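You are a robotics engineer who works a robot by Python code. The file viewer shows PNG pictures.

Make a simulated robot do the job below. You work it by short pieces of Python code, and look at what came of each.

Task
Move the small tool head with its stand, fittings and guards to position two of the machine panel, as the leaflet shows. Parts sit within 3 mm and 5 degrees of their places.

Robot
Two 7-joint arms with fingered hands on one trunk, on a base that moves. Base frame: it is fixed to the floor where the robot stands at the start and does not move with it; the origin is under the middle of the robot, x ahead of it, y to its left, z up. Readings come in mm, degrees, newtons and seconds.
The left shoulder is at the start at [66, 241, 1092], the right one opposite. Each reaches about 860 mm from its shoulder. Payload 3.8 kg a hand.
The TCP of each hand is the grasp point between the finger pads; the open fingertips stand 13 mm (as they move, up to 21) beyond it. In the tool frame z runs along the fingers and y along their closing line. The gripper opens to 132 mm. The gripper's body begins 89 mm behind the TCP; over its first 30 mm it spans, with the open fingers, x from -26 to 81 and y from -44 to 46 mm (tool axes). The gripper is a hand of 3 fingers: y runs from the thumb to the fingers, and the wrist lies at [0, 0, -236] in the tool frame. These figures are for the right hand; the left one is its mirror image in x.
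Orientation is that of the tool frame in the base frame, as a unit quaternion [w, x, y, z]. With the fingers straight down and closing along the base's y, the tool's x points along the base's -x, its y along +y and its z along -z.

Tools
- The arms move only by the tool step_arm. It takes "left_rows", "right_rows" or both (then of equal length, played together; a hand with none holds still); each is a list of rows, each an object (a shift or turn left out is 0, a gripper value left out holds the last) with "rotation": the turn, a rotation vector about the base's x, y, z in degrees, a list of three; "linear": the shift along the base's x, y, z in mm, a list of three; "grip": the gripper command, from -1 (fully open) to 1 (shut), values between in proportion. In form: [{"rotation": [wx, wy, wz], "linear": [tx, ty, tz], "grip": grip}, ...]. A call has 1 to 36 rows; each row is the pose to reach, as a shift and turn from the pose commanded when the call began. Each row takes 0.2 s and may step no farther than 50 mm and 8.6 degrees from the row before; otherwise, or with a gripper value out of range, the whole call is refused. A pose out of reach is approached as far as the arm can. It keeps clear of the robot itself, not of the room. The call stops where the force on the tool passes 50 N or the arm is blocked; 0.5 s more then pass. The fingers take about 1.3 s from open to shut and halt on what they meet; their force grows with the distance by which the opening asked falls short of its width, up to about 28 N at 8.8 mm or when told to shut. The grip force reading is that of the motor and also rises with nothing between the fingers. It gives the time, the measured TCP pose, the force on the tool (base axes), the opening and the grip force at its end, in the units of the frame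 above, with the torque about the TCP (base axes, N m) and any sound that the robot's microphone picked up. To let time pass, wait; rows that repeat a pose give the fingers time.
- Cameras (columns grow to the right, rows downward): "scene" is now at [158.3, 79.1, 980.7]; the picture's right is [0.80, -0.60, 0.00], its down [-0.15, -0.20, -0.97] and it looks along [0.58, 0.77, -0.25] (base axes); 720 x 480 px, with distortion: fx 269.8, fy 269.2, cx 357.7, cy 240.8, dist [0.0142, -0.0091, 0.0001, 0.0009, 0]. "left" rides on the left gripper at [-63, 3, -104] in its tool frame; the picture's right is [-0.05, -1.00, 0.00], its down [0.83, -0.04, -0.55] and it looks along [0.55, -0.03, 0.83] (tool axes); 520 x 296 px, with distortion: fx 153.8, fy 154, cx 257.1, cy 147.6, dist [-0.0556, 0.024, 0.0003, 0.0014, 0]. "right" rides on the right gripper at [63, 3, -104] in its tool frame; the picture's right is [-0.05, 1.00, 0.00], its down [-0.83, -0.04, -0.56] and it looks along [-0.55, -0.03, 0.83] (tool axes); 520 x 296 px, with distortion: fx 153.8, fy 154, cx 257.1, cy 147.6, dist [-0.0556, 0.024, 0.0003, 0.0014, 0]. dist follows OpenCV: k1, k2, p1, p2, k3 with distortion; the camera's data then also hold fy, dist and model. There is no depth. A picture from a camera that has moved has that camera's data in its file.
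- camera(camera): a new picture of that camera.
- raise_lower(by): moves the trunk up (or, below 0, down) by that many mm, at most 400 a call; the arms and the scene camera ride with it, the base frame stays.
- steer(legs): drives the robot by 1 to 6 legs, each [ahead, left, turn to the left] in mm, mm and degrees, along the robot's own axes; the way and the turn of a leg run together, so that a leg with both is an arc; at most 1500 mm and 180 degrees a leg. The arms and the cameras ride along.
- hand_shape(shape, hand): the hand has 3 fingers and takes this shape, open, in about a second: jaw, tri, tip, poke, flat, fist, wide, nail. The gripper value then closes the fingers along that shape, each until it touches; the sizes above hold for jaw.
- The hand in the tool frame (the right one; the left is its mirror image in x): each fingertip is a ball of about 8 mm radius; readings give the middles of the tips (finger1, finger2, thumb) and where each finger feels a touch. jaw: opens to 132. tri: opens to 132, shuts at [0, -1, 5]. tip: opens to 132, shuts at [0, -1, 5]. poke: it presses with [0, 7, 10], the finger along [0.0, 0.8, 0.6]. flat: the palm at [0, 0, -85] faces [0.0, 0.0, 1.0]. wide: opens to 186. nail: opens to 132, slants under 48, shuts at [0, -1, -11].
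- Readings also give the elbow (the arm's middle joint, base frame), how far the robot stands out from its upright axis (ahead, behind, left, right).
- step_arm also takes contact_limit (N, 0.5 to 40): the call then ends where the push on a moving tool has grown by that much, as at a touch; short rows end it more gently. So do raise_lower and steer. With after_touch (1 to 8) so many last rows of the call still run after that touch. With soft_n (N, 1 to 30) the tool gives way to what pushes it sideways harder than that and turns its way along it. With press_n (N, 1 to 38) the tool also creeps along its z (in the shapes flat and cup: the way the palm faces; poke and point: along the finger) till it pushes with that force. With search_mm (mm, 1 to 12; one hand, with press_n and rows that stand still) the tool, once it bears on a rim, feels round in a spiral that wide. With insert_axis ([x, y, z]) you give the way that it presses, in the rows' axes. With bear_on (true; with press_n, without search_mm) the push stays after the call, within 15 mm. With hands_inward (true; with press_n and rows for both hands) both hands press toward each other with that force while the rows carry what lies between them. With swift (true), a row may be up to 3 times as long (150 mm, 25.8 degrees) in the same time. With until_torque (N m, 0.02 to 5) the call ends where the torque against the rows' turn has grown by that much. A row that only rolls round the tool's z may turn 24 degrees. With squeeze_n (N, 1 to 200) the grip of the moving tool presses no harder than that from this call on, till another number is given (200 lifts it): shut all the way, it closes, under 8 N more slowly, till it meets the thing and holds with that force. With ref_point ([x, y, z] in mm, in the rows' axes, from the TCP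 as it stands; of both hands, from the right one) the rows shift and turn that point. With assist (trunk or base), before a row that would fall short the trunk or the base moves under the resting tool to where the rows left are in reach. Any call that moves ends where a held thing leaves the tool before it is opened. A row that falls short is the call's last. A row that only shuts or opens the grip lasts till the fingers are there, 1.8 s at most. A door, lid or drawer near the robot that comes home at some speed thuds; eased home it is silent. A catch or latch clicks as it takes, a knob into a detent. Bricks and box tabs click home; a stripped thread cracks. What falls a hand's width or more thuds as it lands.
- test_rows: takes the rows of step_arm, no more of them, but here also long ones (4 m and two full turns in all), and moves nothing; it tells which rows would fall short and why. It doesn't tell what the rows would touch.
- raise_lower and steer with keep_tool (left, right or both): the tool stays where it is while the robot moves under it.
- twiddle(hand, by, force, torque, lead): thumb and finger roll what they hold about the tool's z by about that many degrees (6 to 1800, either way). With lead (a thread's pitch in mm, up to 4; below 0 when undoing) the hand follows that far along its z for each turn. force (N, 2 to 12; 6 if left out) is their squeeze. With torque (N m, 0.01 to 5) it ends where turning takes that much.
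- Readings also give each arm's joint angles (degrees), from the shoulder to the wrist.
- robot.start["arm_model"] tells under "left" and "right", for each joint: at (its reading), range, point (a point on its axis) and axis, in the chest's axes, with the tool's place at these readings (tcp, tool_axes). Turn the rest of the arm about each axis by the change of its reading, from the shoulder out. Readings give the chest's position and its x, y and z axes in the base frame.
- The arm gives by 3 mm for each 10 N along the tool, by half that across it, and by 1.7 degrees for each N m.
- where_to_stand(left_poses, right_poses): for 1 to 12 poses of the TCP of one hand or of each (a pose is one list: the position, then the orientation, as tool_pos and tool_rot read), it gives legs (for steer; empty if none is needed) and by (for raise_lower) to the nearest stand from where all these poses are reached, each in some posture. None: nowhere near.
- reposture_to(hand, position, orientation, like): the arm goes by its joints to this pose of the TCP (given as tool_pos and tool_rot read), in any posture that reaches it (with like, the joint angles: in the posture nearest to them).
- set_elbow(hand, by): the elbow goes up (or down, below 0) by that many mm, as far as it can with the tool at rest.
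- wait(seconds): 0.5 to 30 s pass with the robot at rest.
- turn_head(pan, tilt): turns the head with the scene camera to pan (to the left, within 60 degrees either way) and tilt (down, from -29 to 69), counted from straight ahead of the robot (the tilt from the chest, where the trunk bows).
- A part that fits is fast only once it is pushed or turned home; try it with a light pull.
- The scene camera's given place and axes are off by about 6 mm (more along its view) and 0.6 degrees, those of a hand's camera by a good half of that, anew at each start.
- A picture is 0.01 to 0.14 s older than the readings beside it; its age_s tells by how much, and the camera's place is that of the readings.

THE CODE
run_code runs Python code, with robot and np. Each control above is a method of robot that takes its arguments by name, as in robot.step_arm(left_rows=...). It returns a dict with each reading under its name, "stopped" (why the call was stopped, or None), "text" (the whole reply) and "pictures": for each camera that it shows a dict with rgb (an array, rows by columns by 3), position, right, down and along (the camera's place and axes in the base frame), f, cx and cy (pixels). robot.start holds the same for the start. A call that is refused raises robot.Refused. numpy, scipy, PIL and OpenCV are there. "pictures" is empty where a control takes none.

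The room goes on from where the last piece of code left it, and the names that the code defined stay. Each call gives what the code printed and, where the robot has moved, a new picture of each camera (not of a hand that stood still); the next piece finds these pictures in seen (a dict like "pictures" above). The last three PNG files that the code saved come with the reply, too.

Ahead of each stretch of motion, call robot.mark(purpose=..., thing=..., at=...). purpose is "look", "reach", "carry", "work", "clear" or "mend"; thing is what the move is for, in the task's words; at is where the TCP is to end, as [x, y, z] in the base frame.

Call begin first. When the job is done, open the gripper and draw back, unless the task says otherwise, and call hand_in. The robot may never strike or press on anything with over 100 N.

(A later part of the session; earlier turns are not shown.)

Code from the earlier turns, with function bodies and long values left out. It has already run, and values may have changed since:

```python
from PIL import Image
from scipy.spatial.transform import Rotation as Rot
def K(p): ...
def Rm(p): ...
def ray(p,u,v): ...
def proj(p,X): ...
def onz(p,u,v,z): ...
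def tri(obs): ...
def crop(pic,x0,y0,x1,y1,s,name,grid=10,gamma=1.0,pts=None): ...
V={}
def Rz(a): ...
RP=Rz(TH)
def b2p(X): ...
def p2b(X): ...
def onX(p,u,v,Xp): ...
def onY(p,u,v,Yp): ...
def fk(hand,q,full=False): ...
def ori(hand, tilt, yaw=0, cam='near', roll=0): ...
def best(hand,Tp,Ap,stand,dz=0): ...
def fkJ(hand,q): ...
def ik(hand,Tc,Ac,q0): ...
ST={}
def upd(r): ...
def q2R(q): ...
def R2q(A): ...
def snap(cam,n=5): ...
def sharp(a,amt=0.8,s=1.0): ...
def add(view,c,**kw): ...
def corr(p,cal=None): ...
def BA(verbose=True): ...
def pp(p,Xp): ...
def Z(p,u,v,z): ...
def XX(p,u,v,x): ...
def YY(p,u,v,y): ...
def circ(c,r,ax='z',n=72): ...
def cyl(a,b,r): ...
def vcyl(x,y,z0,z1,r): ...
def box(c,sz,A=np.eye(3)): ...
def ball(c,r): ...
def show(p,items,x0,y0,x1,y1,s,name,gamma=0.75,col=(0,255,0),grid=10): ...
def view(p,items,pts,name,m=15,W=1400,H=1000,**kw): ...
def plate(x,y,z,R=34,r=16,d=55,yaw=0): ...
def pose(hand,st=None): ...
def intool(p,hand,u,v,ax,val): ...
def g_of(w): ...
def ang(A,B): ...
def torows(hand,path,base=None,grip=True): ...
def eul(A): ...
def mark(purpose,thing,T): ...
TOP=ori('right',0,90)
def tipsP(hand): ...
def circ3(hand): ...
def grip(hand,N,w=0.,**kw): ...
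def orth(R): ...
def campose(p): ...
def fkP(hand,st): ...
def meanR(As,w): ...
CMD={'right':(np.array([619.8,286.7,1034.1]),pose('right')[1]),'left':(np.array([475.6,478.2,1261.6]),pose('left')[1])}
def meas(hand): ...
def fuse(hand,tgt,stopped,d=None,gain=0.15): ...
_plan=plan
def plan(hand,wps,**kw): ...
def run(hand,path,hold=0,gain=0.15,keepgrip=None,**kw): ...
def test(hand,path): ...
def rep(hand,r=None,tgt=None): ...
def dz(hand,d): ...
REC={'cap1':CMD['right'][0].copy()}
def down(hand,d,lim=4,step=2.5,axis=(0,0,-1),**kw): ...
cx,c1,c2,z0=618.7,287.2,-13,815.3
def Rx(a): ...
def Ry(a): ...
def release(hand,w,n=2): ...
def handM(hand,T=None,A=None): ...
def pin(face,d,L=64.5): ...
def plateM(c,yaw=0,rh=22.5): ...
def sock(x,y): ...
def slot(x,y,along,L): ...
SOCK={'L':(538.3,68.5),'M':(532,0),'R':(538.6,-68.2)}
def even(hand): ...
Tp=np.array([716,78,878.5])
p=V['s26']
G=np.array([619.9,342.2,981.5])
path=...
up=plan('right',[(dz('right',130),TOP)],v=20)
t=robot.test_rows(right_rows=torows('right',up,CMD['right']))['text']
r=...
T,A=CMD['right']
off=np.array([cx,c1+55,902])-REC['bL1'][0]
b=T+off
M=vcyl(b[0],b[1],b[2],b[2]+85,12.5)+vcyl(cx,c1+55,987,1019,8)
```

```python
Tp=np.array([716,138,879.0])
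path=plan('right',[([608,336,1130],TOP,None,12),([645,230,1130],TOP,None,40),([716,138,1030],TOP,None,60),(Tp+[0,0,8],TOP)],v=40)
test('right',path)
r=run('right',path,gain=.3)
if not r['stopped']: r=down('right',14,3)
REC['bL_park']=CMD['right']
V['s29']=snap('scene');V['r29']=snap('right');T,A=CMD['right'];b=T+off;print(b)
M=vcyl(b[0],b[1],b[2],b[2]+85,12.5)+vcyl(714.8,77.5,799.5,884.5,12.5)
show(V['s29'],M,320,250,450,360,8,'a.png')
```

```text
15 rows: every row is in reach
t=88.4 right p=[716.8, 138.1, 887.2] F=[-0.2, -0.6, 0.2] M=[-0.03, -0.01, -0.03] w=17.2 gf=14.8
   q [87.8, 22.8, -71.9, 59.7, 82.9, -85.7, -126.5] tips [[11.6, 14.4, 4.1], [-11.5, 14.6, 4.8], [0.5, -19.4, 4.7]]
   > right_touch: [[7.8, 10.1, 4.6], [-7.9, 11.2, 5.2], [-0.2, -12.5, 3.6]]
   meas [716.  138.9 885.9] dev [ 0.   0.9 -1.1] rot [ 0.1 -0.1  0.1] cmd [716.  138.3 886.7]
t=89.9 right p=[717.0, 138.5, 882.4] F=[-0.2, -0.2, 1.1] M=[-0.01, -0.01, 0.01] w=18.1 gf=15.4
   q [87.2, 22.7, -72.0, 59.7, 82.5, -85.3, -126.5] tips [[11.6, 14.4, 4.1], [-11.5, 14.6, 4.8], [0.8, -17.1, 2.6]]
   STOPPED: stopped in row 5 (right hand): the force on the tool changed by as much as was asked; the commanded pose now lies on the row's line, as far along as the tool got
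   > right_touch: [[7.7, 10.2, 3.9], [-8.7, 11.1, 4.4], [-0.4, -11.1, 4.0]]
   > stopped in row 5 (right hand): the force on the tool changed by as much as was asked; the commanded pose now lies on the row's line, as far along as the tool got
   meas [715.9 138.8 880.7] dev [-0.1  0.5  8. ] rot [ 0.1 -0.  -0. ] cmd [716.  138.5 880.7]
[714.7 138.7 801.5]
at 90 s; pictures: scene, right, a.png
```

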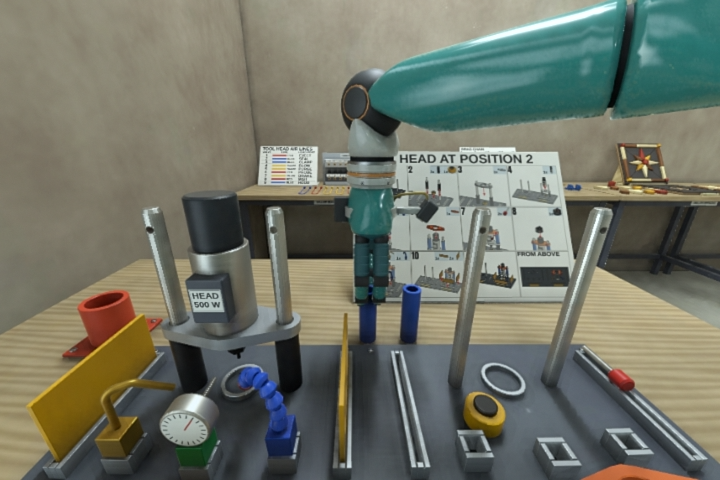

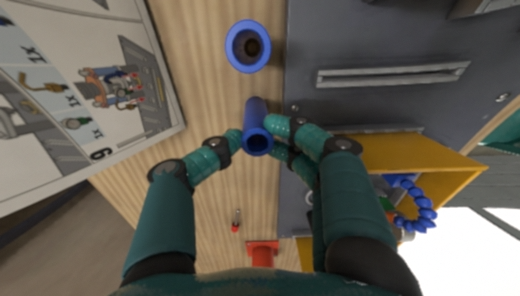

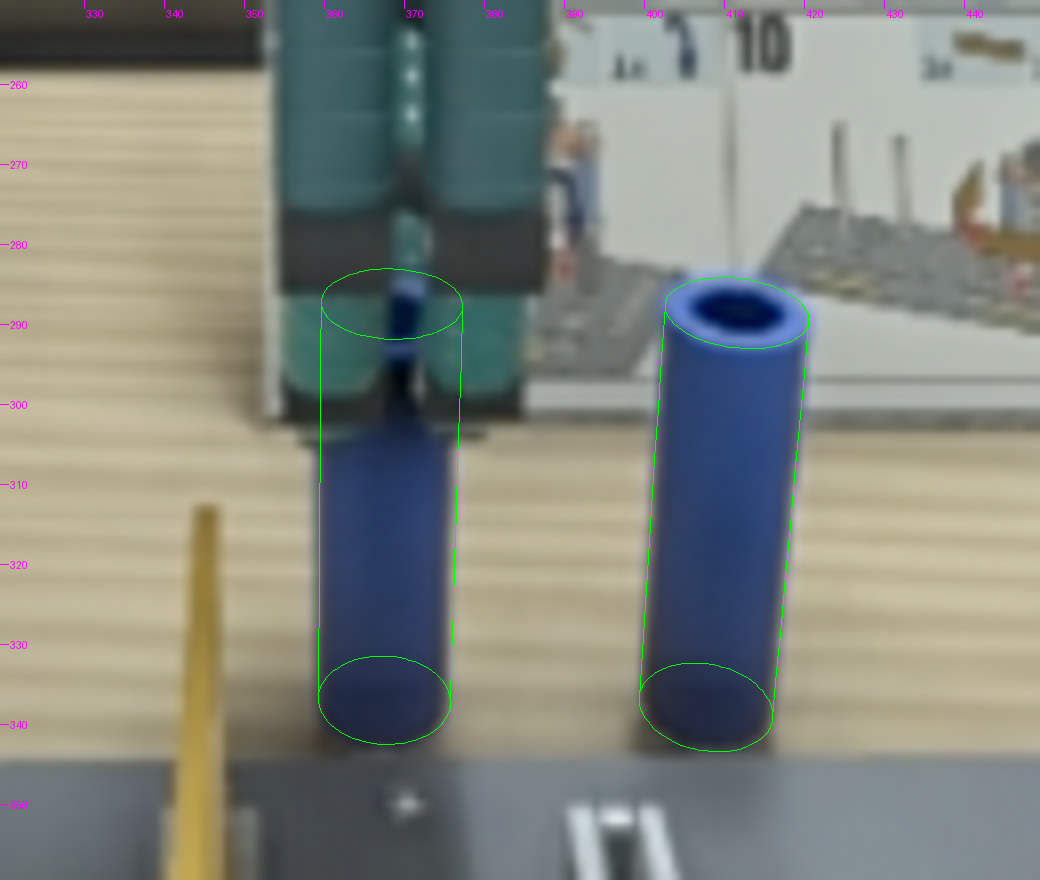

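```python
M=vcyl(572.2,30.7,815.3,832.3,18)+vcyl(572.2,30.7,833.3,837.3,10)+[circ([618.4,-13,821.3],22.5),circ([618.4,-13,821.3],18.8)]
show(V['s29'],M,445,345,545,450,10,'a.png')
def fit_blocks(c):
    return sum([box([x,c+y,834+10.5],[20,20,21])+sock(x,c+y) for x,y in SOCK.values()],[])
M=fit_blocks(c1)+box([589.4,c1+118.2,852.5],[122,4,74.4])+box([589.4,c1-118.2,852.5],[122,4,74.4])+box([484.2,c1,840],[182,4,49.4])+slot(589.4,c1+118.2,'x',132)+slot(589.4,c1-118.2,'x',132)+slot(484.2,c1,'y',192)
show(V['s29'],M,20,300,370,480,4.2,'b.png')
show(V['r14'],M,120,0,330,130,7,'c.png')
```

```text
at 90 s; pictures: a.png, b.png, c.png
```

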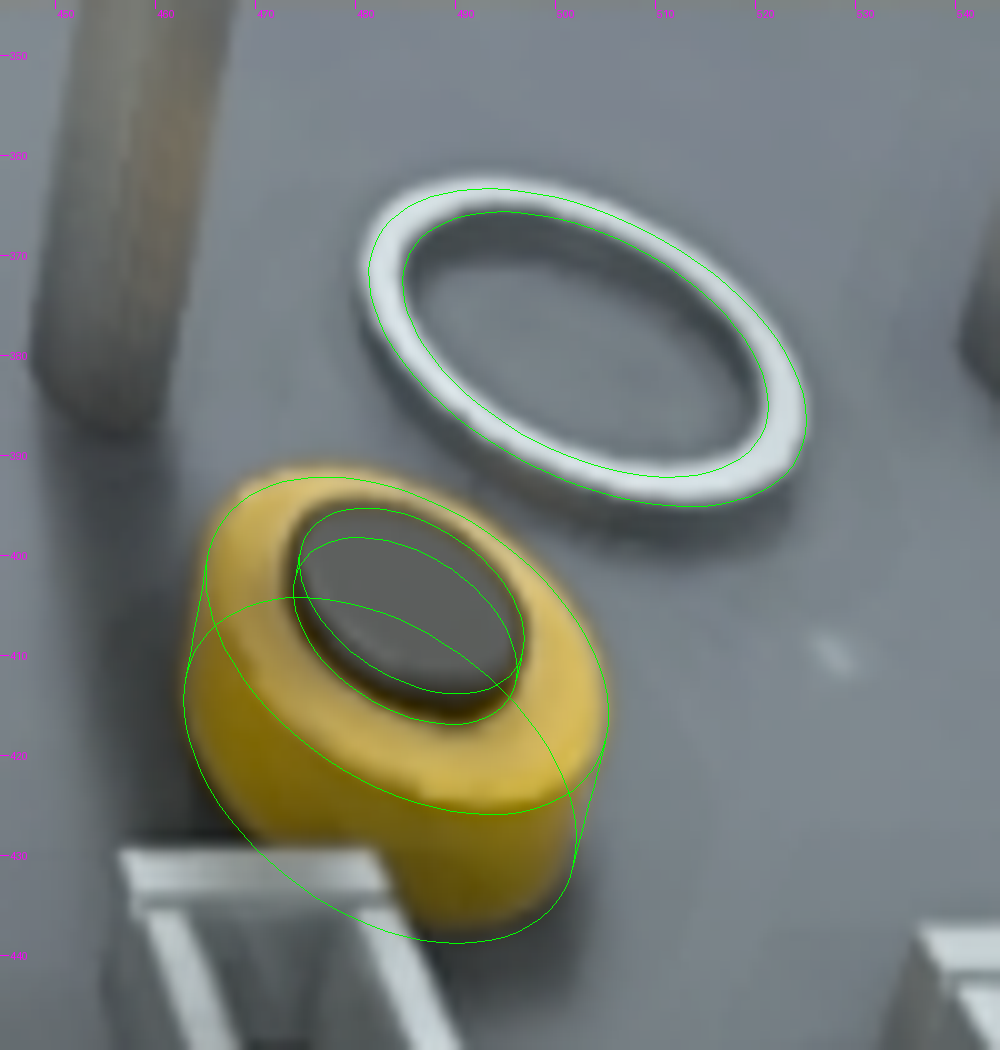

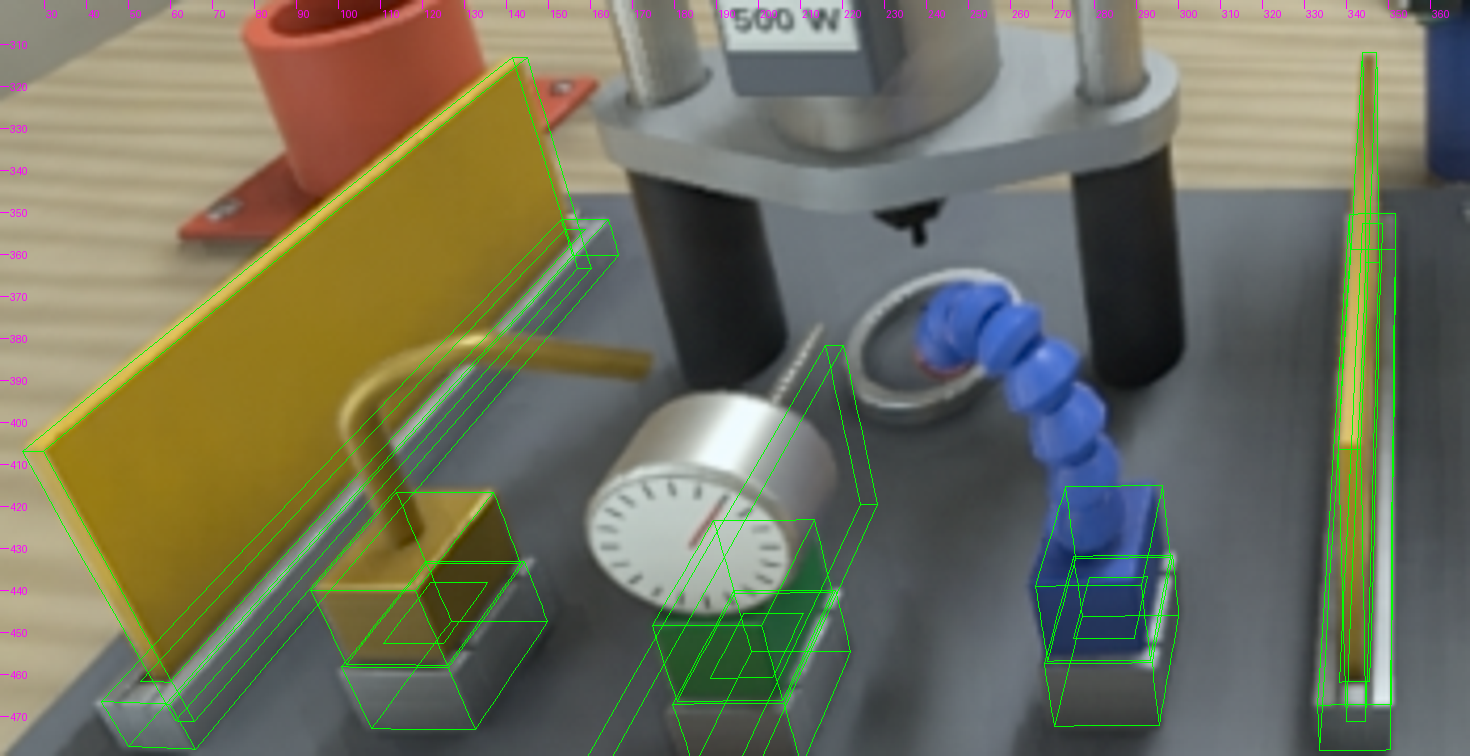

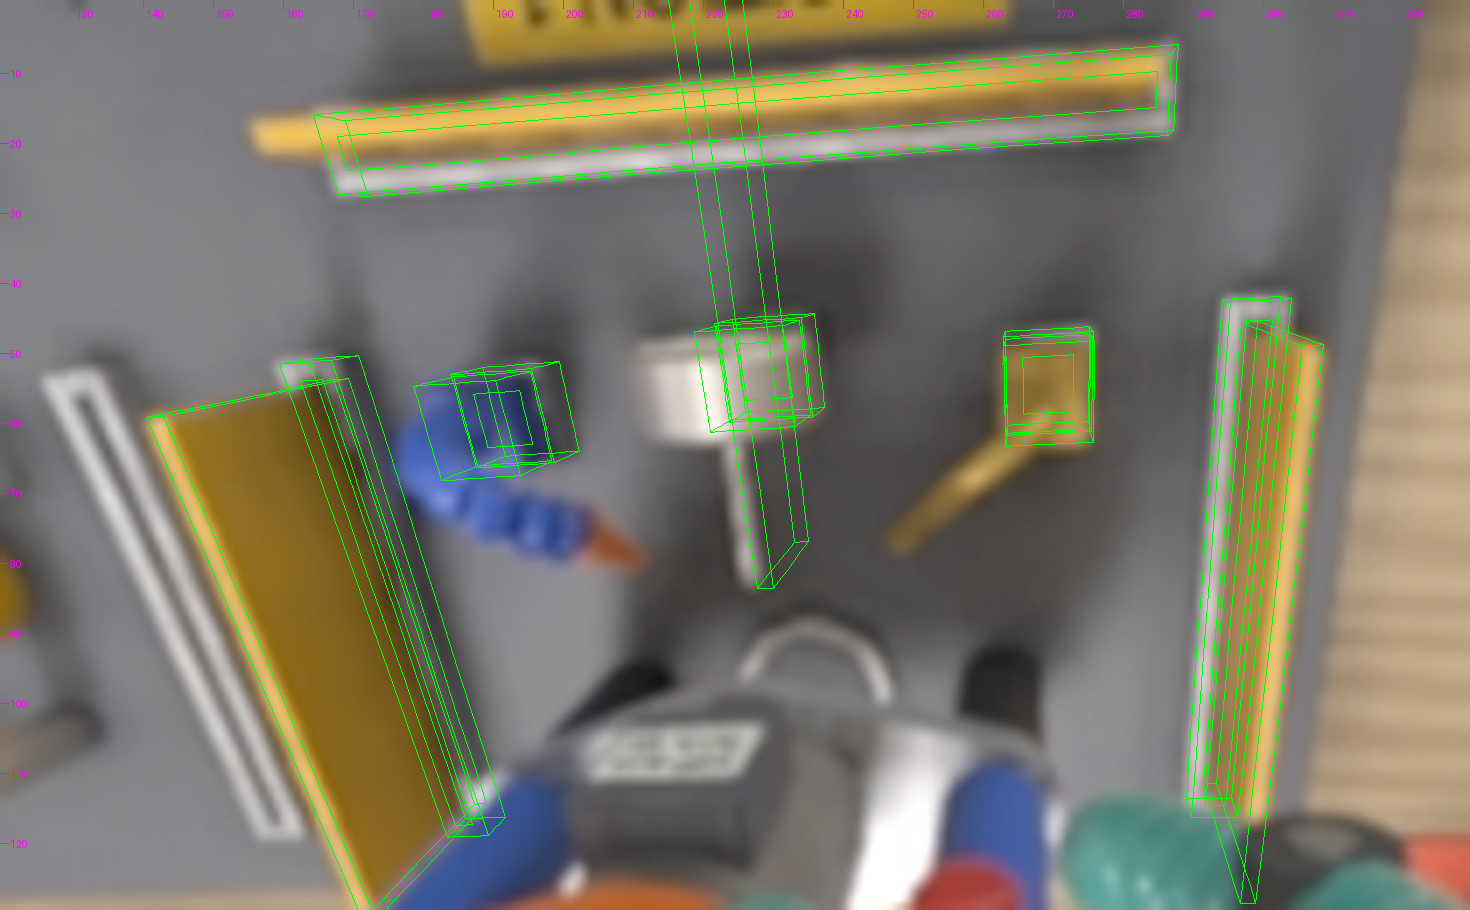

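```python
def T3(*obs):
    X,e=tri([(corr(V[v]),c[0]+xy[0]/c[2]-.5,c[1]+xy[1]/c[2]-.5) for v,c,xy in obs]);return np.round(b2p(X)-[0,c1,0],1),np.abs(e).max().round(1)
cs=(20,300,4.2);c14=(120,0,7);c19=(60,0,4.3);c2_=(330,190,3.8);c17=(20,0,3.7);cs1=(195,180,6)
print('brass tip',T3(('s29',cs,(652,366)),('r14',c14,(890,548)),('s2',c2_,(463,818))))
print('brass bend1',T3(('s29',cs,(358,412)),('s2',c2_,(285,742)),('s1',cs1,(277,632))))
print('brass bend2',T3(('s29',cs,(480,347)),('s2',c2_,(355,725)),('s1',cs1,(335,610))))
print('rod tip',T3(('s29',cs,(823,325)),('r14',c14,(750,586)),('s2',c2_,(607,866))))
print('gauge face',T3(('s29',cs,(692,546)),('s2',c2_,(520,1015)),('s1',cs1,(427,737))))
print('hose tip',T3(('r14',c14,(648,562)),('r19',c19,(993,317)),('r17',c17,(710,381))))
print('hose top',T3(('s29',cs,(985,312)),('s2',c2_,(792,958)),('s1',cs1,(612,637))))
print('hose 3',T3(('s29',cs,(1045,377)),('s2',c2_,(882,1035)),('s1',cs1,(640,682))))
print('tool tip',T3(('s29',cs,(919,245)),('s2',c2_,(663,823))))
print('box',T3(('s6',(0,0,1),(219.8,281)),('s2',c2_,(757,510))),T3(('s6',(0,0,1),(226,324)),('s2',c2_,(725,683))))
print('front guard top',XX(V['s1'],195+70/6,180+770/6,484.2),XX(V['s1'],195+625/6,180+902/6,484.2))
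print('pinL',Z(V['r21'],150+220/4.5-.5,493/4.5-.5,802),Z(V['r21'],150+216/4.5-.5,590/4.5-.5,807))
```

```text
brass tip (array([565.4,  32.1, 870.5]), np.float64(1.4))
brass bend1 (array([537.8,  66.4, 888.9]), np.float64(0.9))
brass bend2 (array([550.4,  54.1, 892.5]), np.float64(1.7))
rod tip (array([571.8,  -0.8, 874.8]), np.float64(0.4))
gauge face (array([523.5,  -0.8, 874.2]), np.float64(0.6))
hose tip (array([567.4, -28.4, 864.9]), np.float64(1.1))
hose top (array([556.2, -41.1, 895.2]), np.float64(4.4))
hose 3 (array([550. , -55.3, 888.9]), np.float64(8.1))
tool tip (array([616. ,  -1.1, 855.5]), np.float64(0.4))
box (array([580.5, -15.9, 970.9]), np.float64(0.7)) (array([577.1, -16.2, 930.8]), np.float64(0.9))
front guard top [484.2 376.4 864.9] [484.2 194.9 865.8]
pinL [763.7 343.3 802. ] [778.8 398.5 807. ]
at 90 s; pictures: none, as the robot has not moved
```

```python
def ikP(hand,T,A,q0=None):
    C=RP.T@orth(np.array(ST['chest axes']).T);c=b2p(ST['chest position'])
    q,e,mg,ps=ik(hand,C.T@(np.array(T,float)-c),C.T@A,ST[hand+'_joint angles'] if q0 is None else q0)
    return q,e,mg,[c+C@p for p in ps]
for lean in(0,10,15):
    AL=Rx(-lean)@ori('left',0,-90);print('lean',lean,AL[:,0],AL[:,1],AL[:,2])
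    seq=[[560,380,1150],[618.7,287,1075],[618.7,287,1010],[618.7,287,1072],[545,300,1072],[520,540,1072],[530,250,1075],[540,-13,1075],[618.7,-13,1075],[618.7,-13,1010]]
    q=None
    for T in seq:
        q,e,mg,ps=ikP('left',T,AL,q);print('  ',T,q,round(e,1),round(mg),ps[3])
    test('left',[(np.array(T,float),AL,60) for T in seq])
```

```text
lean 0 [ 0. -1.  0.] [-1. -0.  0.] [ 0.  0. -1.]
   [560, 380, 1150] [-37.1 145.   64.5 100.1 -50.1  85.   46.5] 0.0 2 [ 338.2  580.5 1393.6]
   [618.7, 287, 1075] [-56.  147.   77.1  91.3 -59.   78.8  54.8] 101.0 0 [ 378.1  583.1 1348.2]
   [618.7, 287, 1010] [-62.1 147.   75.5  95.1 -64.6  71.7  57.8] 110.6 0 [ 386.5  589.  1327.9]
   [618.7, 287, 1072] [-56.3 147.   77.   91.5 -59.2  78.5  55. ] 101.2 0 [ 378.5  583.3 1347.4]
   [545, 300, 1072] [-48.9 147.   73.1 108.2 -57.3  74.4  62.3] 39.1 0 [ 366.6  577.9 1368.1]
   [520, 540, 1072] [-31.7 120.3  46.5 111.4 -63.8  83.2  32.7] 0.0 27 [ 255.7  678.  1330.8]
   [530, 250, 1075] [-50.4 147.   78.9 108.8 -57.6  74.8  70.2] 75.7 0 [ 368.3  577.9 1366.2]
   [540, -13, 1075] [-47.8 147.   85.   96.5 -55.3  68.8  89.1] 344.0 0 [ 361.9  574.8 1376.1]
   [618.7, -13, 1075] [-52.1 147.   83.8  86.3 -56.9  71.8  81.2] 384.6 0 [ 370.7  578.6 1362.5]
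   [618.7, -13, 1010] [-57.6 147.   82.5  91.1 -64.   66.6  86.4] 397.3 0 [ 380.   583.6 1344.9]
10 rows: left hand would fall short: row 2, 3, 4, 5, 7, 8, 9, 10 (row 2: joint 2 at its end (1 is at the shoulder); short by 104.0 mm and 0.0 degrees; the last pose is in reach with the trunk moved by -100.0 mm; with assist the robot looks for a place from which the rows are in reach)
lean 10 [ 0.  -1.   0.2] [-1. -0.  0.] [ 0.  -0.2 -1. ]
   [560, 380, 1150] [-37.5 139.7  63.1 100.6 -45.1  79.9  41.6] 0.0 7 [ 324.1  604.9 1382.4]
   [618.7, 287, 1075] [-54.4 147.   72.5  92.2 -51.2  70.2  47.9] 69.0 0 [ 376.3  582.7 1351. ]
   [618.7, 287, 1010] [-60.6 147.   70.8  95.7 -56.4  62.3  49.7] 78.9 0 [ 385.1  588.7 1330.8]
   [618.7, 287, 1072] [-54.7 147.   72.4  92.4 -51.4  69.8  48. ] 69.3 0 [ 376.8  583.  1350.2]
   [545, 300, 1072] [-44.6 147.   65.3 110.1 -50.   64.2  54.2] 10.0 0 [ 359.8  576.4 1377. ]
   [520, 540, 1072] [-31.2 116.1  44.7 107.8 -57.3  81.3  25.5] 0.0 31 [ 241.6  689.8 1315.5]
   [530, 250, 1075] [-48.1 147.   73.7 111.1 -52.5  64.6  63.6] 41.5 0 [ 364.9  577.1 1370.8]
   [540, -13, 1075] [-48.7 147.   84.1  99.1 -55.3  59.4  86.3] 316.5 0 [ 364.   575.7 1373.1]
   [618.7, -13, 1075] [-53.  147.   82.9  88.2 -55.   62.7  77.3] 357.1 0 [ 372.4  579.5 1359.5]
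   [618.7, -13, 1010] [-58.6 147.   81.5  92.8 -62.8  57.2  82.4] 370.1 0 [ 381.5  584.6 1341.6]
10 rows: left hand would fall short: row 2, 3, 4, 5, 7, 8, 9, 10 (row 2: joint 1, 2 at its end (1 is at the shoulder); short by 64.0 mm and 0.0 degrees; the last pose is in reach with the trunk moved by -100.0 mm; with assist the robot looks for a place from which the rows are in reach)
lean 15 [ 0.  -1.   0.3] [-1. -0.  0.] [ 0.  -0.3 -1. ]
   [560, 380, 1150] [-37.  137.5  61.1 100.8 -41.8  77.2  38.4] 0.0 10 [ 316.5  614.8 1377.9]
   [618.7, 287, 1075] [-53.6 147.   69.7  92.7 -46.5  66.   43.7] 54.5 0 [ 375.4  582.7 1352.4]
   [618.7, 287, 1010] [-59.7 147.   67.9  96.  -51.2  57.7  44.6] 65.0 0 [ 384.2  588.7 1332.2]
   [618.7, 287, 1072] [-53.8 147.   69.6  92.9 -46.7  65.6  43.7] 54.8 0 [ 375.8  582.9 1351.6]
   [545, 300, 1072] [-42.2 146.7  60.8 111.1 -45.4  59.3  49.2] 0.0 0 [ 354.8  577.4 1381.1]
   [520, 540, 1072] [-31.1 114.4  43.5 105.9 -53.7  80.4  21.8] 0.0 33 [ 235.9  694.3 1308.6]
   [530, 250, 1075] [-46.5 147.   70.2 112.3 -49.   59.3  59.5] 25.9 0 [ 362.6  576.6 1373.7]
   [540, -13, 1075] [-49.3 147.   83.6 100.5 -55.1  54.4  84.9] 302.9 0 [ 365.4  576.3 1371. ]
   [618.7, -13, 1075] [-53.6 147.   82.4  89.2 -53.8  58.   75.1] 343.6 0 [ 373.6  580.1 1357.5]
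   [618.7, -13, 1010] [-59.2 147.   80.8  93.7 -61.9  52.2  80.1] 356.9 0 [ 382.4  585.3 1339.2]
10 rows: left hand would fall short: row 2, 3, 4, 5, 7, 8, 9, 10 (row 2: joint 2 at its end (1 is at the shoulder); short by 44.0 mm and 0.0 degrees; the last pose is in reach with the trunk moved by -100.0 mm; with assist the robot looks for a place from which the rows are in reach)
at 90 s; pictures: scene
```

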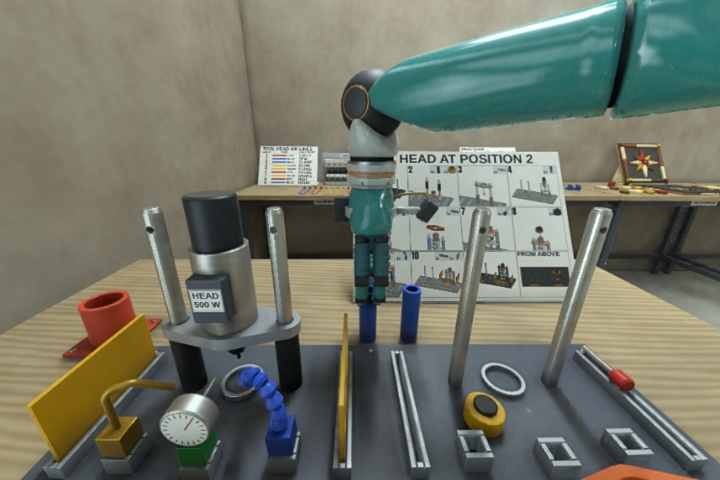

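```python
sols=[]
for lean in (0,10):
  AL=Rx(-lean)@ori('left',0,-90)
  for s3 in(-1,1):
    for s5,s6 in((1,-1),(-1,1),(1,1),(-1,-1)):
      for j7 in(-100,80):
        q,e,mg,ps=ikP('left',[618.7,287,1075],AL,[95,45,70*s3,90,90*s5,90*s6,j7])
        if e<2 and not any(np.abs(q-s[1]).max()<15 and s[0]==lean for s in sols):
            q2,e2,mg2,ps2=ikP('left',[618.7,-13,1075],AL,q)
            q3,e3,mg3,ps3=ikP('left',[520,540,1072],AL,q)
            sols.append((lean,q));print(lean,q,round(mg),ps[3],'| pos2',q2,round(e2),round(mg2),'| wait',q3,round(e3),round(mg3))
print(ST['left_joint angles'])
```

```text
0 [ 117.7   57.5  -93.9   99.3  114.8  -81.6 -118. ] 33 [ 455.9  535.7 1342.8] | pos2 [ 127.7    3.6  -98.7   44.9  130.   -84.9 -118. ] 0 27 | wait [ 120.1  103.  -103.4  118.7  109.7  -87.3 -143.6] 0 25
0 [117.2  57.5 -93.3  99.3 -65.5  81.9  62.1] 33 [ 456.4  536.4 1341.1] | pos2 [128.1   3.6 -99.8  45.  -48.7  84.5  61.6] 0 27 | wait [ 121.3  103.  -104.8  118.7  -70.3   87.2   36.3] 0 25
0 [ 130.5   55.  -112.3   99.1  -55.3   71.3   55.9] 35 [ 437.6  511.4 1390.7] | pos2 [ 129.7    3.3 -103.7   44.9  -44.5   83.2   60.4] 0 26 | wait [ 128.7  102.6 -113.   118.6  -70.1   86.1   35.9] 0 25
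10 [ 105.7   63.   -79.6  101.6  112.6  -81.1 -119.1] 34 [ 451.1  575.4 1299.4] | pos2 [ 118.1   13.3  -82.    59.5  114.4  -80.3 -109.9] 0 35 | wait [  94.5  106.6  -78.1  114.8  117.5  -85.  -151. ] 0 21
10 [106.1  63.1 -80.1 101.7 -67.3  80.9  60.8] 34 [ 450.6  575.3 1300.6] | pos2 [118.1  13.3 -82.   59.6 -65.6  80.2  70.1] 0 35 | wait [ 97.8 106.7 -81.8 114.9 -62.6  84.8  28.9] 0 29
10 [ 128.8   61.2 -112.2  101.5  -51.5   64.7   50.8] 35 [ 425.8  544.4 1381.7] | pos2 [ 129.2   12.9 -102.5   59.6  -43.2   70.    62.6] 0 36 | wait [ 126.3  106.4 -112.3  114.7  -63.    83.    27.9] 0 29
10 [144.1 -22.8 135.9 100.9  78.2  92.2 -41.9] 0 [ 378.1  150.9 1321.4] | pos2 [152.4 -23.  147.   63.8  83.5  89.4   8. ] 125 0 | wait [134.2   6.3 120.8 114.4  64.8  85.  -83.5] 0 26
10 [ 143.5  -23.   135.   100.9 -101.4  -92.8  138. ] 0 [ 379.4  150.9 1319.1] | pos2 [153.  -23.  147.   64.6 -96.5 -89.1 172. ] 131 0 | wait [ 134.2    6.3  120.8  114.4 -115.2  -85.    96.5] 0 26
[8.5, 138.9, 26.0, 100.6, -36.7, 98.7, -60.7]
at 90 s; pictures: none, as the robot has not moved
```

```python
def hand_spheres(w,hand='right'):
    S=[];ip=lambda a,b,c:np.array([np.interp(w,[0,28,78,132],[a[k]-(b[k]-a[k])*0.5,a[k],b[k],c[k]]) for k in range(2)])
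    th=[np.array([w/2+8,4.3]),ip((33.4,-12.9),(55,-13),(70.7,-13.6)),ip((51.3,-42.5),(58,-45),(57.2,-45.3)),np.array([29.7,-88])]
    fi=[np.array([w/2+8,5]),ip((37.2,-9.4),(59,-11),(72,-13.8)),ip((47.3,-41.7),(57,-45),(59.1,-46)),np.array([24,-87])]
    for ch,sg,xs,nm in((th,-1,[0],'thumb'),(fi,1,[12,-12],'finger')):
        rs=[8,9,10.5,12]
        for x in xs:
            for k in range(3):
                for t in np.linspace(0,1,6):
                    p=ch[k]*(1-t)+ch[k+1]*t;r=rs[k]*(1-t)+rs[k+1]*t
                    for dx in(-2.,2.) if (k or t>.5) else (0,): S.append((x+dx,sg*p[0],p[1],r,nm+str(k)))
            S.append((x,sg*(ch[0][0]+4),ch[0][1]+7.5,3,'nail'))
    for z in np.linspace(-103,-140,5):
        for y in np.linspace(-30,32,7):
            for x in(-15,0,15): S.append((x,y,z,15,'body'))
    for z in np.linspace(-160,-215,6): S.append((0,0,z,34,'wrist'))
    S.append((0,0,-236,43,'wristj'))
    for z in np.linspace(-107,-128,4):
        for y in(-8,0,8): S.append((-42,y,z,7,'box'))
    S.append((69,3,-114,16,'cam'))
    for t in np.linspace(0,1,6): S.append((28+30*t,3,-117,7,'bracket'))
    a=np.array([s[:4] for s in S],float)
    if hand=='left': a[:,0]*=-1
    return a,[s[4] for s in S]
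def sd_box(c,sz):
    c=np.array(c,float);s=np.array(sz)/2.
    def f(p): q=np.abs(p-c)-s;return np.linalg.norm(np.maximum(q,0),axis=1)+np.minimum(q.max(1),0)
    return f
def sd_cyl(a,b,r):
    a=np.array(a,float);b=np.array(b,float);L=np.linalg.norm(b-a);u=(b-a)/L
    def f(p):
        t=(p-a)@u;q=np.c_[np.linalg.norm(p-a-np.outer(t,u),axis=1)-r,np.abs(t-L/2)-L/2];return np.linalg.norm(np.maximum(q,0),axis=1)+np.minimum(q.max(1),0)
    return f
def sd_v(x,y,z0,z1,r): return sd_cyl([x,y,z0],[x,y,z1],r)
def sd_u(*fs): return lambda p:np.min([f(p) for f in fs],0)
def sd_chain(ps,r): return sd_u(*[sd_cyl(ps[i],ps[i+1],r) for i in range(len(ps)-1)],*[(lambda p,c=np.array(c,float):np.linalg.norm(p-c,axis=1)-r) for c in ps])
def sd_plate(x,y,z): return sd_u(*[sd_v(x,y+t*55,z-6,z+6,31-14.7*abs(t)) for t in np.linspace(-1,1,17)])
def parts(c):
    D={}
    D['brass']=sd_u(sd_box([538.3,c+68.5,844],[20,20,20]),sd_chain([[538.3,c+68.5,854],[538.3,c+68,889],[550,c+54,894],[565.4,c+32,870.5]],3.5))
    D['gauge']=sd_u(sd_box([532,c,844],[20,20,20]),sd_cyl([523.5,c,874],[541,c,874],18),sd_cyl([541,c,874],[572,c,874],1.5))
    D['hose']=sd_u(sd_box([538.6,c-68.2,844],[20,20,20]),sd_chain([[538.6,c-68.2,856],[540,c-66,874],[546,c-59,888],[555,c-46,895],[562,c-35,884],[567.4,c-28.4,868]],7.5))
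    D['guardL']=sd_box([589.4,c+118.2,853],[122,4,75]);D['guardR']=sd_box([589.4,c-118.2,853],[122,4,75]);D['guardF']=sd_box([484.2,c,840.5],[4,182,50])
    D['blackL']=sd_v(cx,c+55,815,890,12.5);D['blackR']=sd_v(cx,c-55,815,890,12.5);D['grey']=sd_plate(cx,c,896)
    D['head']=sd_u(sd_v(cx,c,902,987,25),sd_v(cx,c,987,1035,21),sd_box([590,c,951],[22,33,41]),sd_v(cx,c,856,902,15))
    D['blueL']=sd_v(cx,c+55,902,987,12.5);D['blueR']=sd_v(cx,c-55,902,987,12.5);D['orange']=sd_plate(cx,c,993)
    D['pinL']=sd_cyl([581,c+55,1002.5],[601,c+55,1003],7.5);D['pinR']=sd_cyl([581,c-55,1002.5],[601,c-55,1003],7.5);D['cap']=sd_v(cx,c,1019,1059,27.5)
    return D
P1,P2=parts(c1),parts(c2)
W={'table':sd_box([710,135,780],[630,1140,39]),'panel':sd_box([560,137,807],[245,600,16.6]),'holder':sd_v(715,590,800,880,30),'leaflet':sd_box([860,-45,950],[110,420,300])}
for i,c in((1,c1),(2,c2)):
    W[f'post{i}L']=sd_v(cx,c+55,815,1022.5,8);W[f'post{i}R']=sd_v(cx,c-55,815,1022.5,8)
    W[f'sock{i}']=sd_u(*[sd_box([x,c+y,824.7],[21,21,18.6]) for x,y in SOCK.values()])
    W[f'slots{i}']=sd_u(sd_box([589.4,c+118.2,822],[132,14,14]),sd_box([589.4,c-118.2,822],[132,14,14]),sd_box([484.2,c,822],[14,192,14]))
    W[f'ring{i}']=sd_v(cx,c,815,821.3,22.5)
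for k in('brass','gauge','hose','guardL','guardR','guardF','blackL','blackR','grey','head'): W[k]=P1[k]
W['orange']=sd_plate(484.8,-47.5,835);W['blueR']=sd_v(714.8,77.5,800,885,12.5);W['blueL']=sd_v(714.7,138.5,800,885,12.5);W['pinR']=sd_cyl([592,-131,836.5],[612,-131,836.5],7.5);W['puck']=sd_v(572.2,30.7,815,837,18)
def clear(hand,poses,skip=(),n=4,extra=None,pr=True):
    best={}
    for T,A,w in poses:
        S,nm=hand_spheres(max(w,0),hand)
        if extra is not None: S=np.r_[S,extra];nm=nm+['held']*len(extra)
        p=np.array(T)+S[:,:3]@A.T
        for k,f in W.items():
            if k in skip: continue
            dd=f(p)-S[:,3];i=dd.argmin()
            if k not in best or dd[i]<best[k][0]: best[k]=(round(float(dd[i]),1),nm[i])
    o=sorted(best.items(),key=lambda kv:kv[1][0])[:n]
    if pr: print('  clear:',', '.join(f'{k} {v[0]} ({v[1]})' for k,v in o))
    return o
for yaw in(40,52,62,70,128):
  for lean in(0,8):
    A=Ry(lean)@ori('right',0,yaw);print('puck',yaw,lean)
    clear('right',[(np.array([572.2,30.7,828.5])-4.7*A[:,2],A,46)],skip=('puck','panel'),n=3)
    clear('right',[(np.array([618.4,-13,829.5])-4.7*A[:,2],A,44)],skip=('puck','panel','ring2'),n=3)
```

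```text
puck 40 0
  clear: sock2 -11.0 (finger0), post2L -1.7 (box), ring2 3.8 (nail)
  clear: post2L -0.1 (body), post2R 0.6 (body), table 19.2 (nail)
puck 40 8
  clear: sock2 -12.8 (finger0), ring2 4.0 (nail), post2L 11.9 (box)
  clear: post2R 0.6 (body), post2L 5.9 (finger0), table 15.0 (nail)
puck 52 0
  clear: sock2 -7.2 (finger0), post2L -0.5 (body), ring2 3.6 (nail)
  clear: post2R 5.5 (body), post2L 5.6 (body), table 19.2 (nail)
puck 52 8
  clear: sock2 -10.7 (finger0), ring2 4.4 (nail), post2L 11.0 (body)
  clear: post2R 1.7 (body), post2L 2.0 (box), table 14.5 (nail)
puck 62 0
  clear: sock2 -9.0 (finger0), post2L -5.2 (body), ring2 5.9 (nail)
  clear: post2L 3.8 (box), post2R 10.6 (body), table 19.2 (nail)
puck 62 8
  clear: sock2 -12.0 (finger0), ring2 6.7 (nail), post2L 7.8 (body)
  clear: post2L -0.5 (box), post2R 4.7 (body), table 14.3 (nail)
puck 70 0
  clear: sock2 -11.0 (finger0), post2L -7.9 (body), ring2 8.7 (thumb0)
  clear: post2L -0.6 (box), post2R 4.1 (cam), table 19.2 (nail)
puck 70 8
  clear: sock2 -12.6 (finger0), post2L 6.5 (body), ring2 9.7 (nail)
  clear: post2L 0.6 (box), post2R 7.7 (body), table 14.3 (nail)
puck 128 0
  clear: post2L -8.6 (body), sock2 -2.8 (finger0), table 18.2 (nail)
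  clear: post2L 5.5 (body), post2R 5.6 (body), table 19.2 (nail)
puck 128 8
  clear: sock2 -6.2 (finger0), post2L 2.9 (thumb1), table 13.4 (nail)
  clear: post2R -1.1 (cam), post2L 1.7 (body), table 14.5 (nail)
at 90 s; pictures: none, as the robot has not moved
```

```python
def Ah(yaw,lx=0,ly=0,hand='right'):
    # lx: wrist leans toward the camera side, ly: toward the fingers' side
    A=ori(hand,0,yaw);sg=1 if hand=='right' else -1
    return A@Rot.from_rotvec(np.radians([ly,-lx*sg,0])).as_matrix()
print(Ah(0,10,0)[:,2],Ah(0,0,10)[:,2])
Wk={k:W[k] for k in('post2L','post2R','sock2','ring2','orange','blueR')}
def mc(T,A,w,Wk,skip=()):
    S,nm=HS[w];p=T+S[:,:3]@A.T;return min((float((f(p)-S[:,3]).min()),k) for k,f in Wk.items() if k not in skip)
HS={w:hand_spheres(w) for w in(44,45,72,36)}
for lx in(0,4,8,12):
  for ly in(-5,0,5):
    a=max((mc(np.array([572.2,30.7,829])-4.7*Ah(y,lx,ly)[:,2],Ah(y,lx,ly),45,Wk),y) for y in range(-60,140,5))
    b=max((mc(np.array([618.4,-13,829.5])-4.7*Ah(y,lx,ly)[:,2],Ah(y,lx,ly),44,Wk,('ring2',)),y) for y in range(-90,140,5))
    print(lx,ly,'pick',round(a[0][0],1),a[0][1],a[1],'place',round(b[0][0],1),b[0][1],b[1])
```

```text
[ 0.2  0.  -1. ] [ 0.  -0.2 -1. ]
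0 -5 pick 5.8 post2L -10 place 5.4 post2R 55
0 0 pick 2.3 post2L -20 place 6.9 post2L 125
0 5 pick -1.8 sock2 135 place 4.2 post2R 130
4 -5 pick 8.8 sock2 -15 place 4.5 post2R -75
4 0 pick 4.4 sock2 -25 place 1.2 post2R 65
4 5 pick 1.3 post2L -35 place 5.1 post2L 80
8 -5 pick 7.9 sock2 -10 place -4.0 post2L -80
8 0 pick 6.9 post2L -15 place -5.0 post2R 30
8 5 pick 4.4 post2L -5 place 1.6 post2R 35
12 -5 pick 7.2 sock2 -10 place -6.5 post2L -10
12 0 pick 8.4 sock2 -15 place -6.9 post2R 30
12 5 pick 9.5 sock2 -15 place -1.3 post2R 40
at 90 s; pictures: none, as the robot has not moved
```

```python
Apk=Ah(-18,4,-2);Gp=np.array([571.5,30.3,828.7])-4.7*Apk[:,2]
HS[45]=hand_spheres(45)
print(mc(Gp,Apk,45,Wk))
pathA=plan('right',[(dz('right',75),None,38,35),([640,138,1020],ori('right',0,75),40,40),([545,90,1000],ori('right',0,20),45,50),([556,26,900],Apk,45,30),(Gp+[-2,0,28],Apk,45,15),(Gp,Apk,45)],v=42,w0=38)
clear('right',pathA,skip=('puck','panel','blueL'));test('right',pathA)
Apl=Ah(55,1.5,-1);Tpl=np.array([618.4,-13,829.5])-4.7*Apl[:,2]
res=[]
for y1 in(55,65,75):
  for dy in(-8,-4,0,4):
    for dx in(30,45):
      pth=_plan('right',[(Gp+[-4,-2,26],Apk,34,12),([618.4-dx-25,-13+dy+6,862],Ah(y1,2,-1),34,15),([618.4-dx,-13+dy,858],Ah(y1,1.5,-1),34,12),(Tpl+[0,0,14],Apl,34)],start=(Gp,Apk),w0=34,v=8,w=3)
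      res.append((min(mc(T,A,36,Wk) for T,A,w in pth[len(pth)//3:]),y1,dy,dx))
for x in sorted(res)[::-1][:5]: print(x)
```

```text
(6.921796128602889, 'sock2')
  clear: sock2 6.9 (thumb0), post2L 7.8 (box), slots2 17.0 (finger0), table 17.9 (nail)
22 rows: every row is in reach
((1.9385085496825205, 'post2R'), 75, 0, 30)
((1.607679515989652, 'post2R'), 75, 4, 45)
((1.5241362345567957, 'post2L'), 65, 4, 30)
((0.7056071953021235, 'post2L'), 75, 4, 30)
((0.5981420200925207, 'post2R'), 75, 0, 45)
at 90 s; pictures: scene
```

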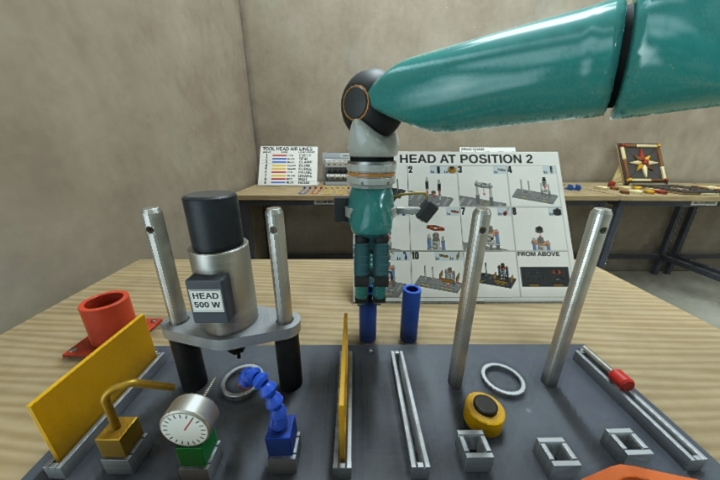

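```python
Wp={k:W[k] for k in('post2L','post2R')}
xs=np.arange(-70,1,7);dys=np.arange(-12,13,2);ys=np.arange(30,96,5)
HS[34]=hand_spheres(34)
def dp(lx,ly):
    C=np.zeros((len(xs),len(dys),len(ys)))
    for k,y in enumerate(ys):
        A=Ah(y,lx,ly);S=HS[34][0];p0=S[:,:3]@A.T-4.7*A[:,2]
        for i,x in enumerate(xs):
            for j,dy in enumerate(dys):
                p=p0+[618.4+x,-13+dy,850];C[i,j,k]=min((np.hypot(p[:,0]-cx,p[:,1]-c2-s*55)-8-S[:,3]+np.maximum(0,p[:,2]-S[:,3]-1022)*9).min() for s in(-1,1))
    Vv=C[-1].copy();Vv[np.abs(dys)>0]=-99;ch=[]
    for i in range(len(xs)-2,-1,-1):
        N=np.zeros_like(Vv);arg={}
        for j in range(len(dys)):
            for k in range(len(ys)):
                c=[(Vv[a,b]-1e-3*(abs(a-j)+abs(b-k)),a,b) for a in range(max(0,j-1),min(len(dys),j+2)) for b in range(max(0,k-1),min(len(ys),k+2))];m=max(c);N[j,k]=min(m[0],C[i,j,k]);arg[j,k]=m[1:]
        Vv=N;ch.append(arg)
    j,k=np.unravel_index(Vv.argmax(),Vv.shape);o=[(xs[0],dys[j],ys[k])];val=Vv.max()
    for i,arg in enumerate(ch[::-1]): j,k=arg[j,k];o.append((xs[i+1],dys[j],ys[k]))
    return round(val,1),[tuple(int(v) for v in x) for x in o]
for l in((1.5,-1),(0,0),(3,0),(3,3),(1.5,2)): print(l,*dp(*l))
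```

```text
(1.5, -1) 3.2 [(-70, -2, 75), (-63, -2, 75), (-56, -2, 75), (-49, -2, 75), (-42, -2, 75), (-35, -2, 75), (-28, -2, 75), (-21, -2, 75), (-14, -2, 75), (-7, -2, 70), (0, 0, 65)]
(0, 0) 2.9 [(-70, 0, 55), (-63, 0, 55), (-56, 0, 55), (-49, 0, 55), (-42, 0, 55), (-35, 0, 55), (-28, 0, 50), (-21, 2, 45), (-14, 4, 45), (-7, 2, 50), (0, 0, 55)]
(3, 0) 3.5 [(-70, 0, 80), (-63, 0, 80), (-56, 0, 80), (-49, 0, 80), (-42, 0, 80), (-35, 0, 80), (-28, 0, 80), (-21, 0, 80), (-14, 0, 75), (-7, 0, 70), (0, 0, 65)]
(3, 3) 3.4 [(-70, 0, 80), (-63, 0, 80), (-56, 0, 80), (-49, 0, 80), (-42, 0, 80), (-35, 0, 80), (-28, 0, 80), (-21, 0, 80), (-14, 0, 80), (-7, 0, 80), (0, 0, 80)]
(1.5, 2) 2.4 [(-70, 0, 55), (-63, 0, 55), (-56, 0, 55), (-49, 0, 55), (-42, 0, 55), (-35, 0, 55), (-28, 0, 50), (-21, 0, 45), (-14, 2, 40), (-7, 2, 45), (0, 0, 50)]
at 90 s; pictures: none, as the robot has not moved
```

```python
mark('clear','left blue sleeve',dz('right',60))
release('right',38)
mark('reach','yellow puck',Gp)
k=len(pathA)
pathA=plan('right',[(dz('right',75),None,38,35),([640,138,1020],ori('right',0,75),40,40),([545,90,1000],ori('right',0,20),45,50),([556,26,900],Apk,45,30),(Gp+[-2,0,24],Apk,45)],v=42,w0=38)
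r=run('right',pathA,gain=.3)
V['s30']=snap('scene');V['r30']=snap('right')
PM=vcyl(572.2,30.7,815.3,832.3,18)+[circ([572.2,30.7,837.3],10)]
M=handM('right')+PM+vcyl(cx,c2+55,815,1019,8)+sock(538.3,c2+68.5)
show(V['s30'],M,400,180,600,480,3.4,'a.png')
show(V['r30'],M,170,60,350,220,6,'b.png')
```

```text
t=91.0 right p=[717.0, 138.3, 882.2] F=[0.3, 0.3, -0.4] M=[0.02, 0.02, 0.01] w=37.8 gf=0.2
   q [87.2, 22.7, -72.0, 59.7, 82.5, -85.3, -126.5] tips [[11.8, 25.1, 4.4], [-11.3, 27.3, 5.1], [0.2, -27.5, 4.3]]
   > right_mean force: [0.32, -0.21, 1.11]
t=95.7 right p=[569.5, 30.6, 858.8] F=[0.5, -0.0, -1.0] M=[0.01, -0.03, 0.0] w=44.5 gf=0.1
   q [72.4, 51.8, -71.3, 114.7, 72.4, -83.5, 5.6] tips [[11.3, 29.7, 5.1], [-12.7, 29.9, 5.8], [-0.3, -30.9, 3.7]]
   meas [569.5  31.  857.8] dev [0.4 0.8 0.5] rot [-0.1  0.2 -0.1] cmd [569.3  30.5 857.5]
at 96 s; pictures: scene, right, a.png, b.png
```

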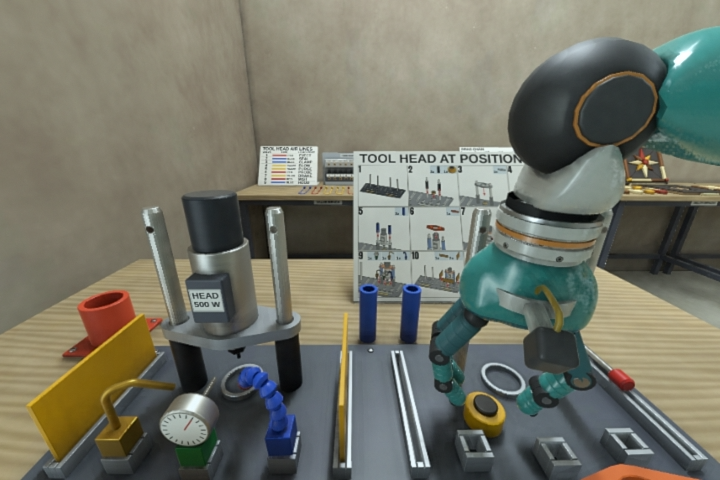

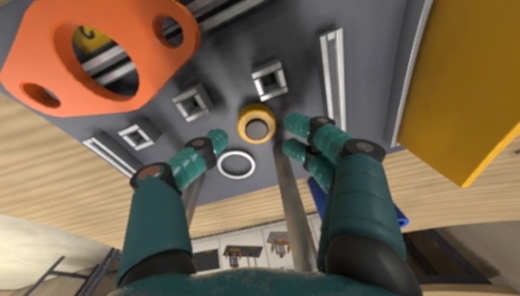

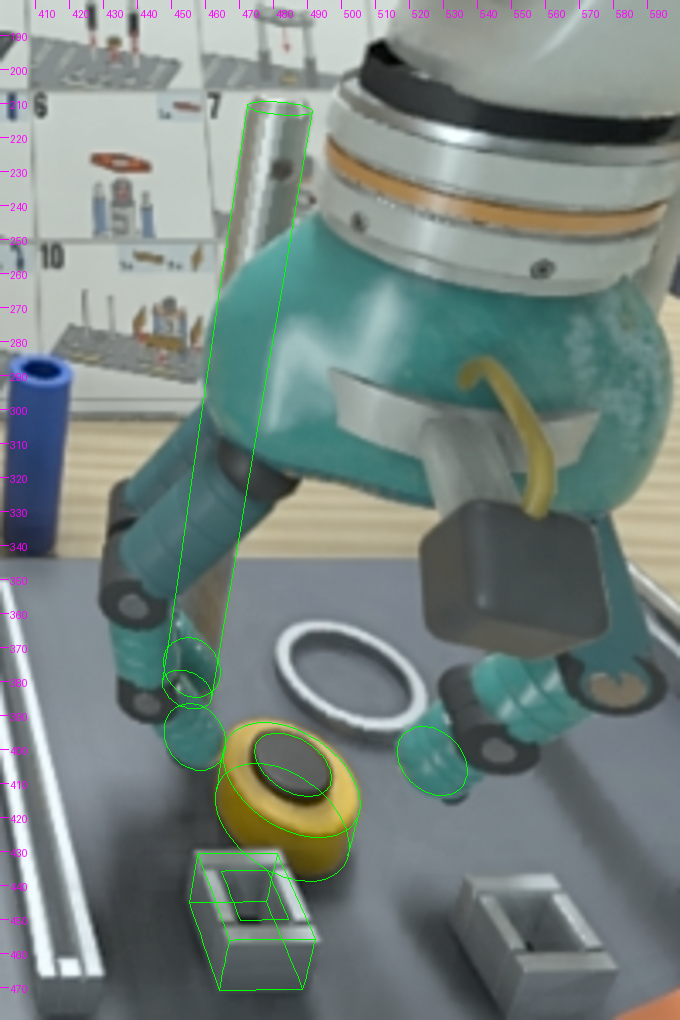

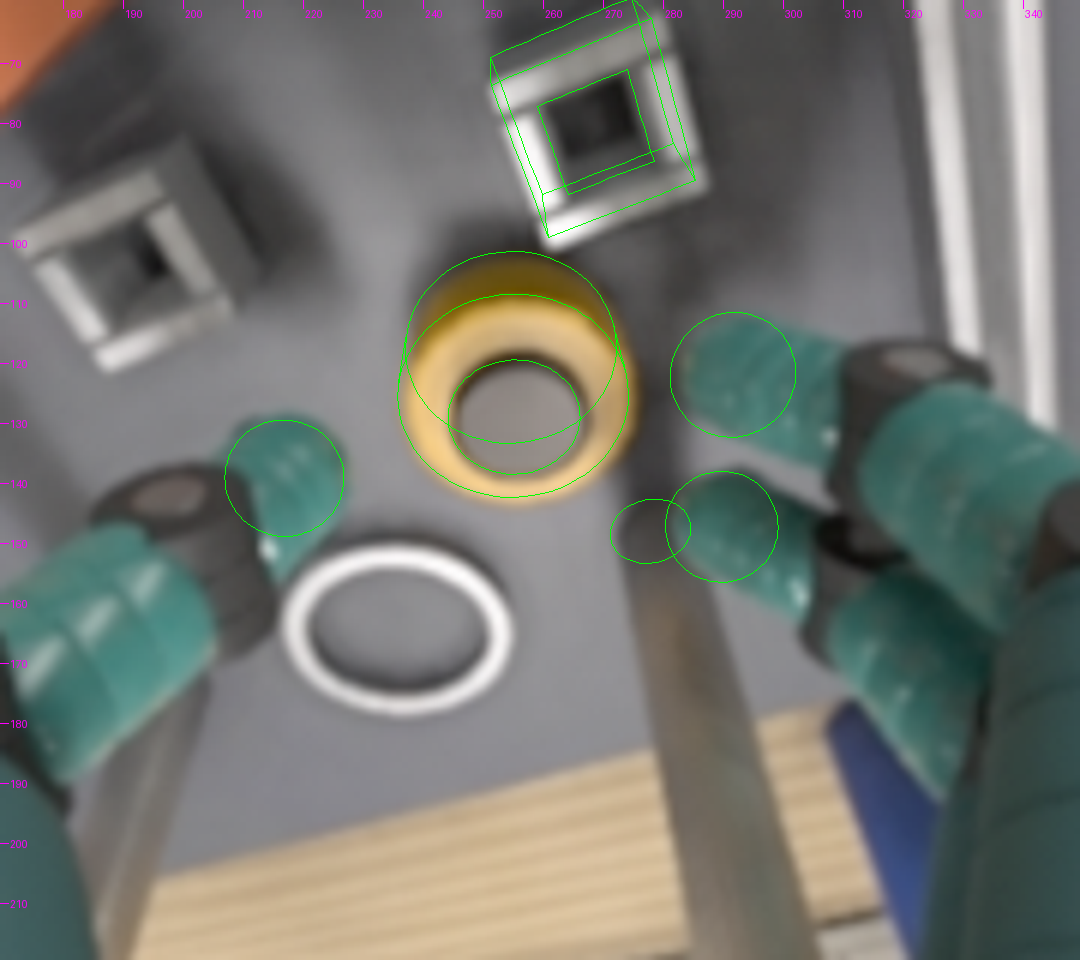

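```python
r=run('right',plan('right',[(Gp+[0.2,0.4,-0.3],Apk,45)],v=9),contact_limit=5)
if not r['stopped']:
    r=grip('right',14);ct=circ3('right')
V['s31']=snap('scene');V['r31']=snap('right')
M=handM('right')+PM
show(V['s31'],M,420,360,560,470,8,'a.png')
show(V['r31'],M,190,80,330,200,7,'b.png')
```

```text
t=97.0 right p=[572.1, 30.0, 833.6] F=[0.4, -0.5, -0.6] M=[0.01, -0.01, -0.01] w=44.5 gf=0.1
   q [70.3, 50.5, -72.7, 112.7, 69.6, -81.6, 4.9] tips [[11.3, 29.7, 5.1], [-12.7, 29.9, 5.8], [-0.3, -30.9, 3.7]]
   meas [571.6  30.9 833.2] dev [0.3 0.3 0.1] rot [-0.1  0.2 -0.1] cmd [571.4  30.7 833.1]
t=98.3 right p=[572.2, 30.2, 834.1] F=[-0.2, 0.6, -0.1] M=[-0.03, -0.02, 0.0] w=28.7 gf=6.6
   q [70.3, 50.5, -72.7, 112.7, 69.6, -81.6, 4.9] tips [[11.6, 19.5, 6.4], [-12.6, 24.1, 5.7], [-0.6, -26.6, 4.9]]
   > right_mean force: [0.3, 0.09, 0.13]
   > right_touch: [[8.4, 14.3, 6.1], -, [-0.6, -17.9, 5.2]]
held centre tool [-4.8 -0.8  5.7] panel [576.9  28.  828.7] r 18.1
at 98 s; pictures: scene, right, a.png, b.png
```

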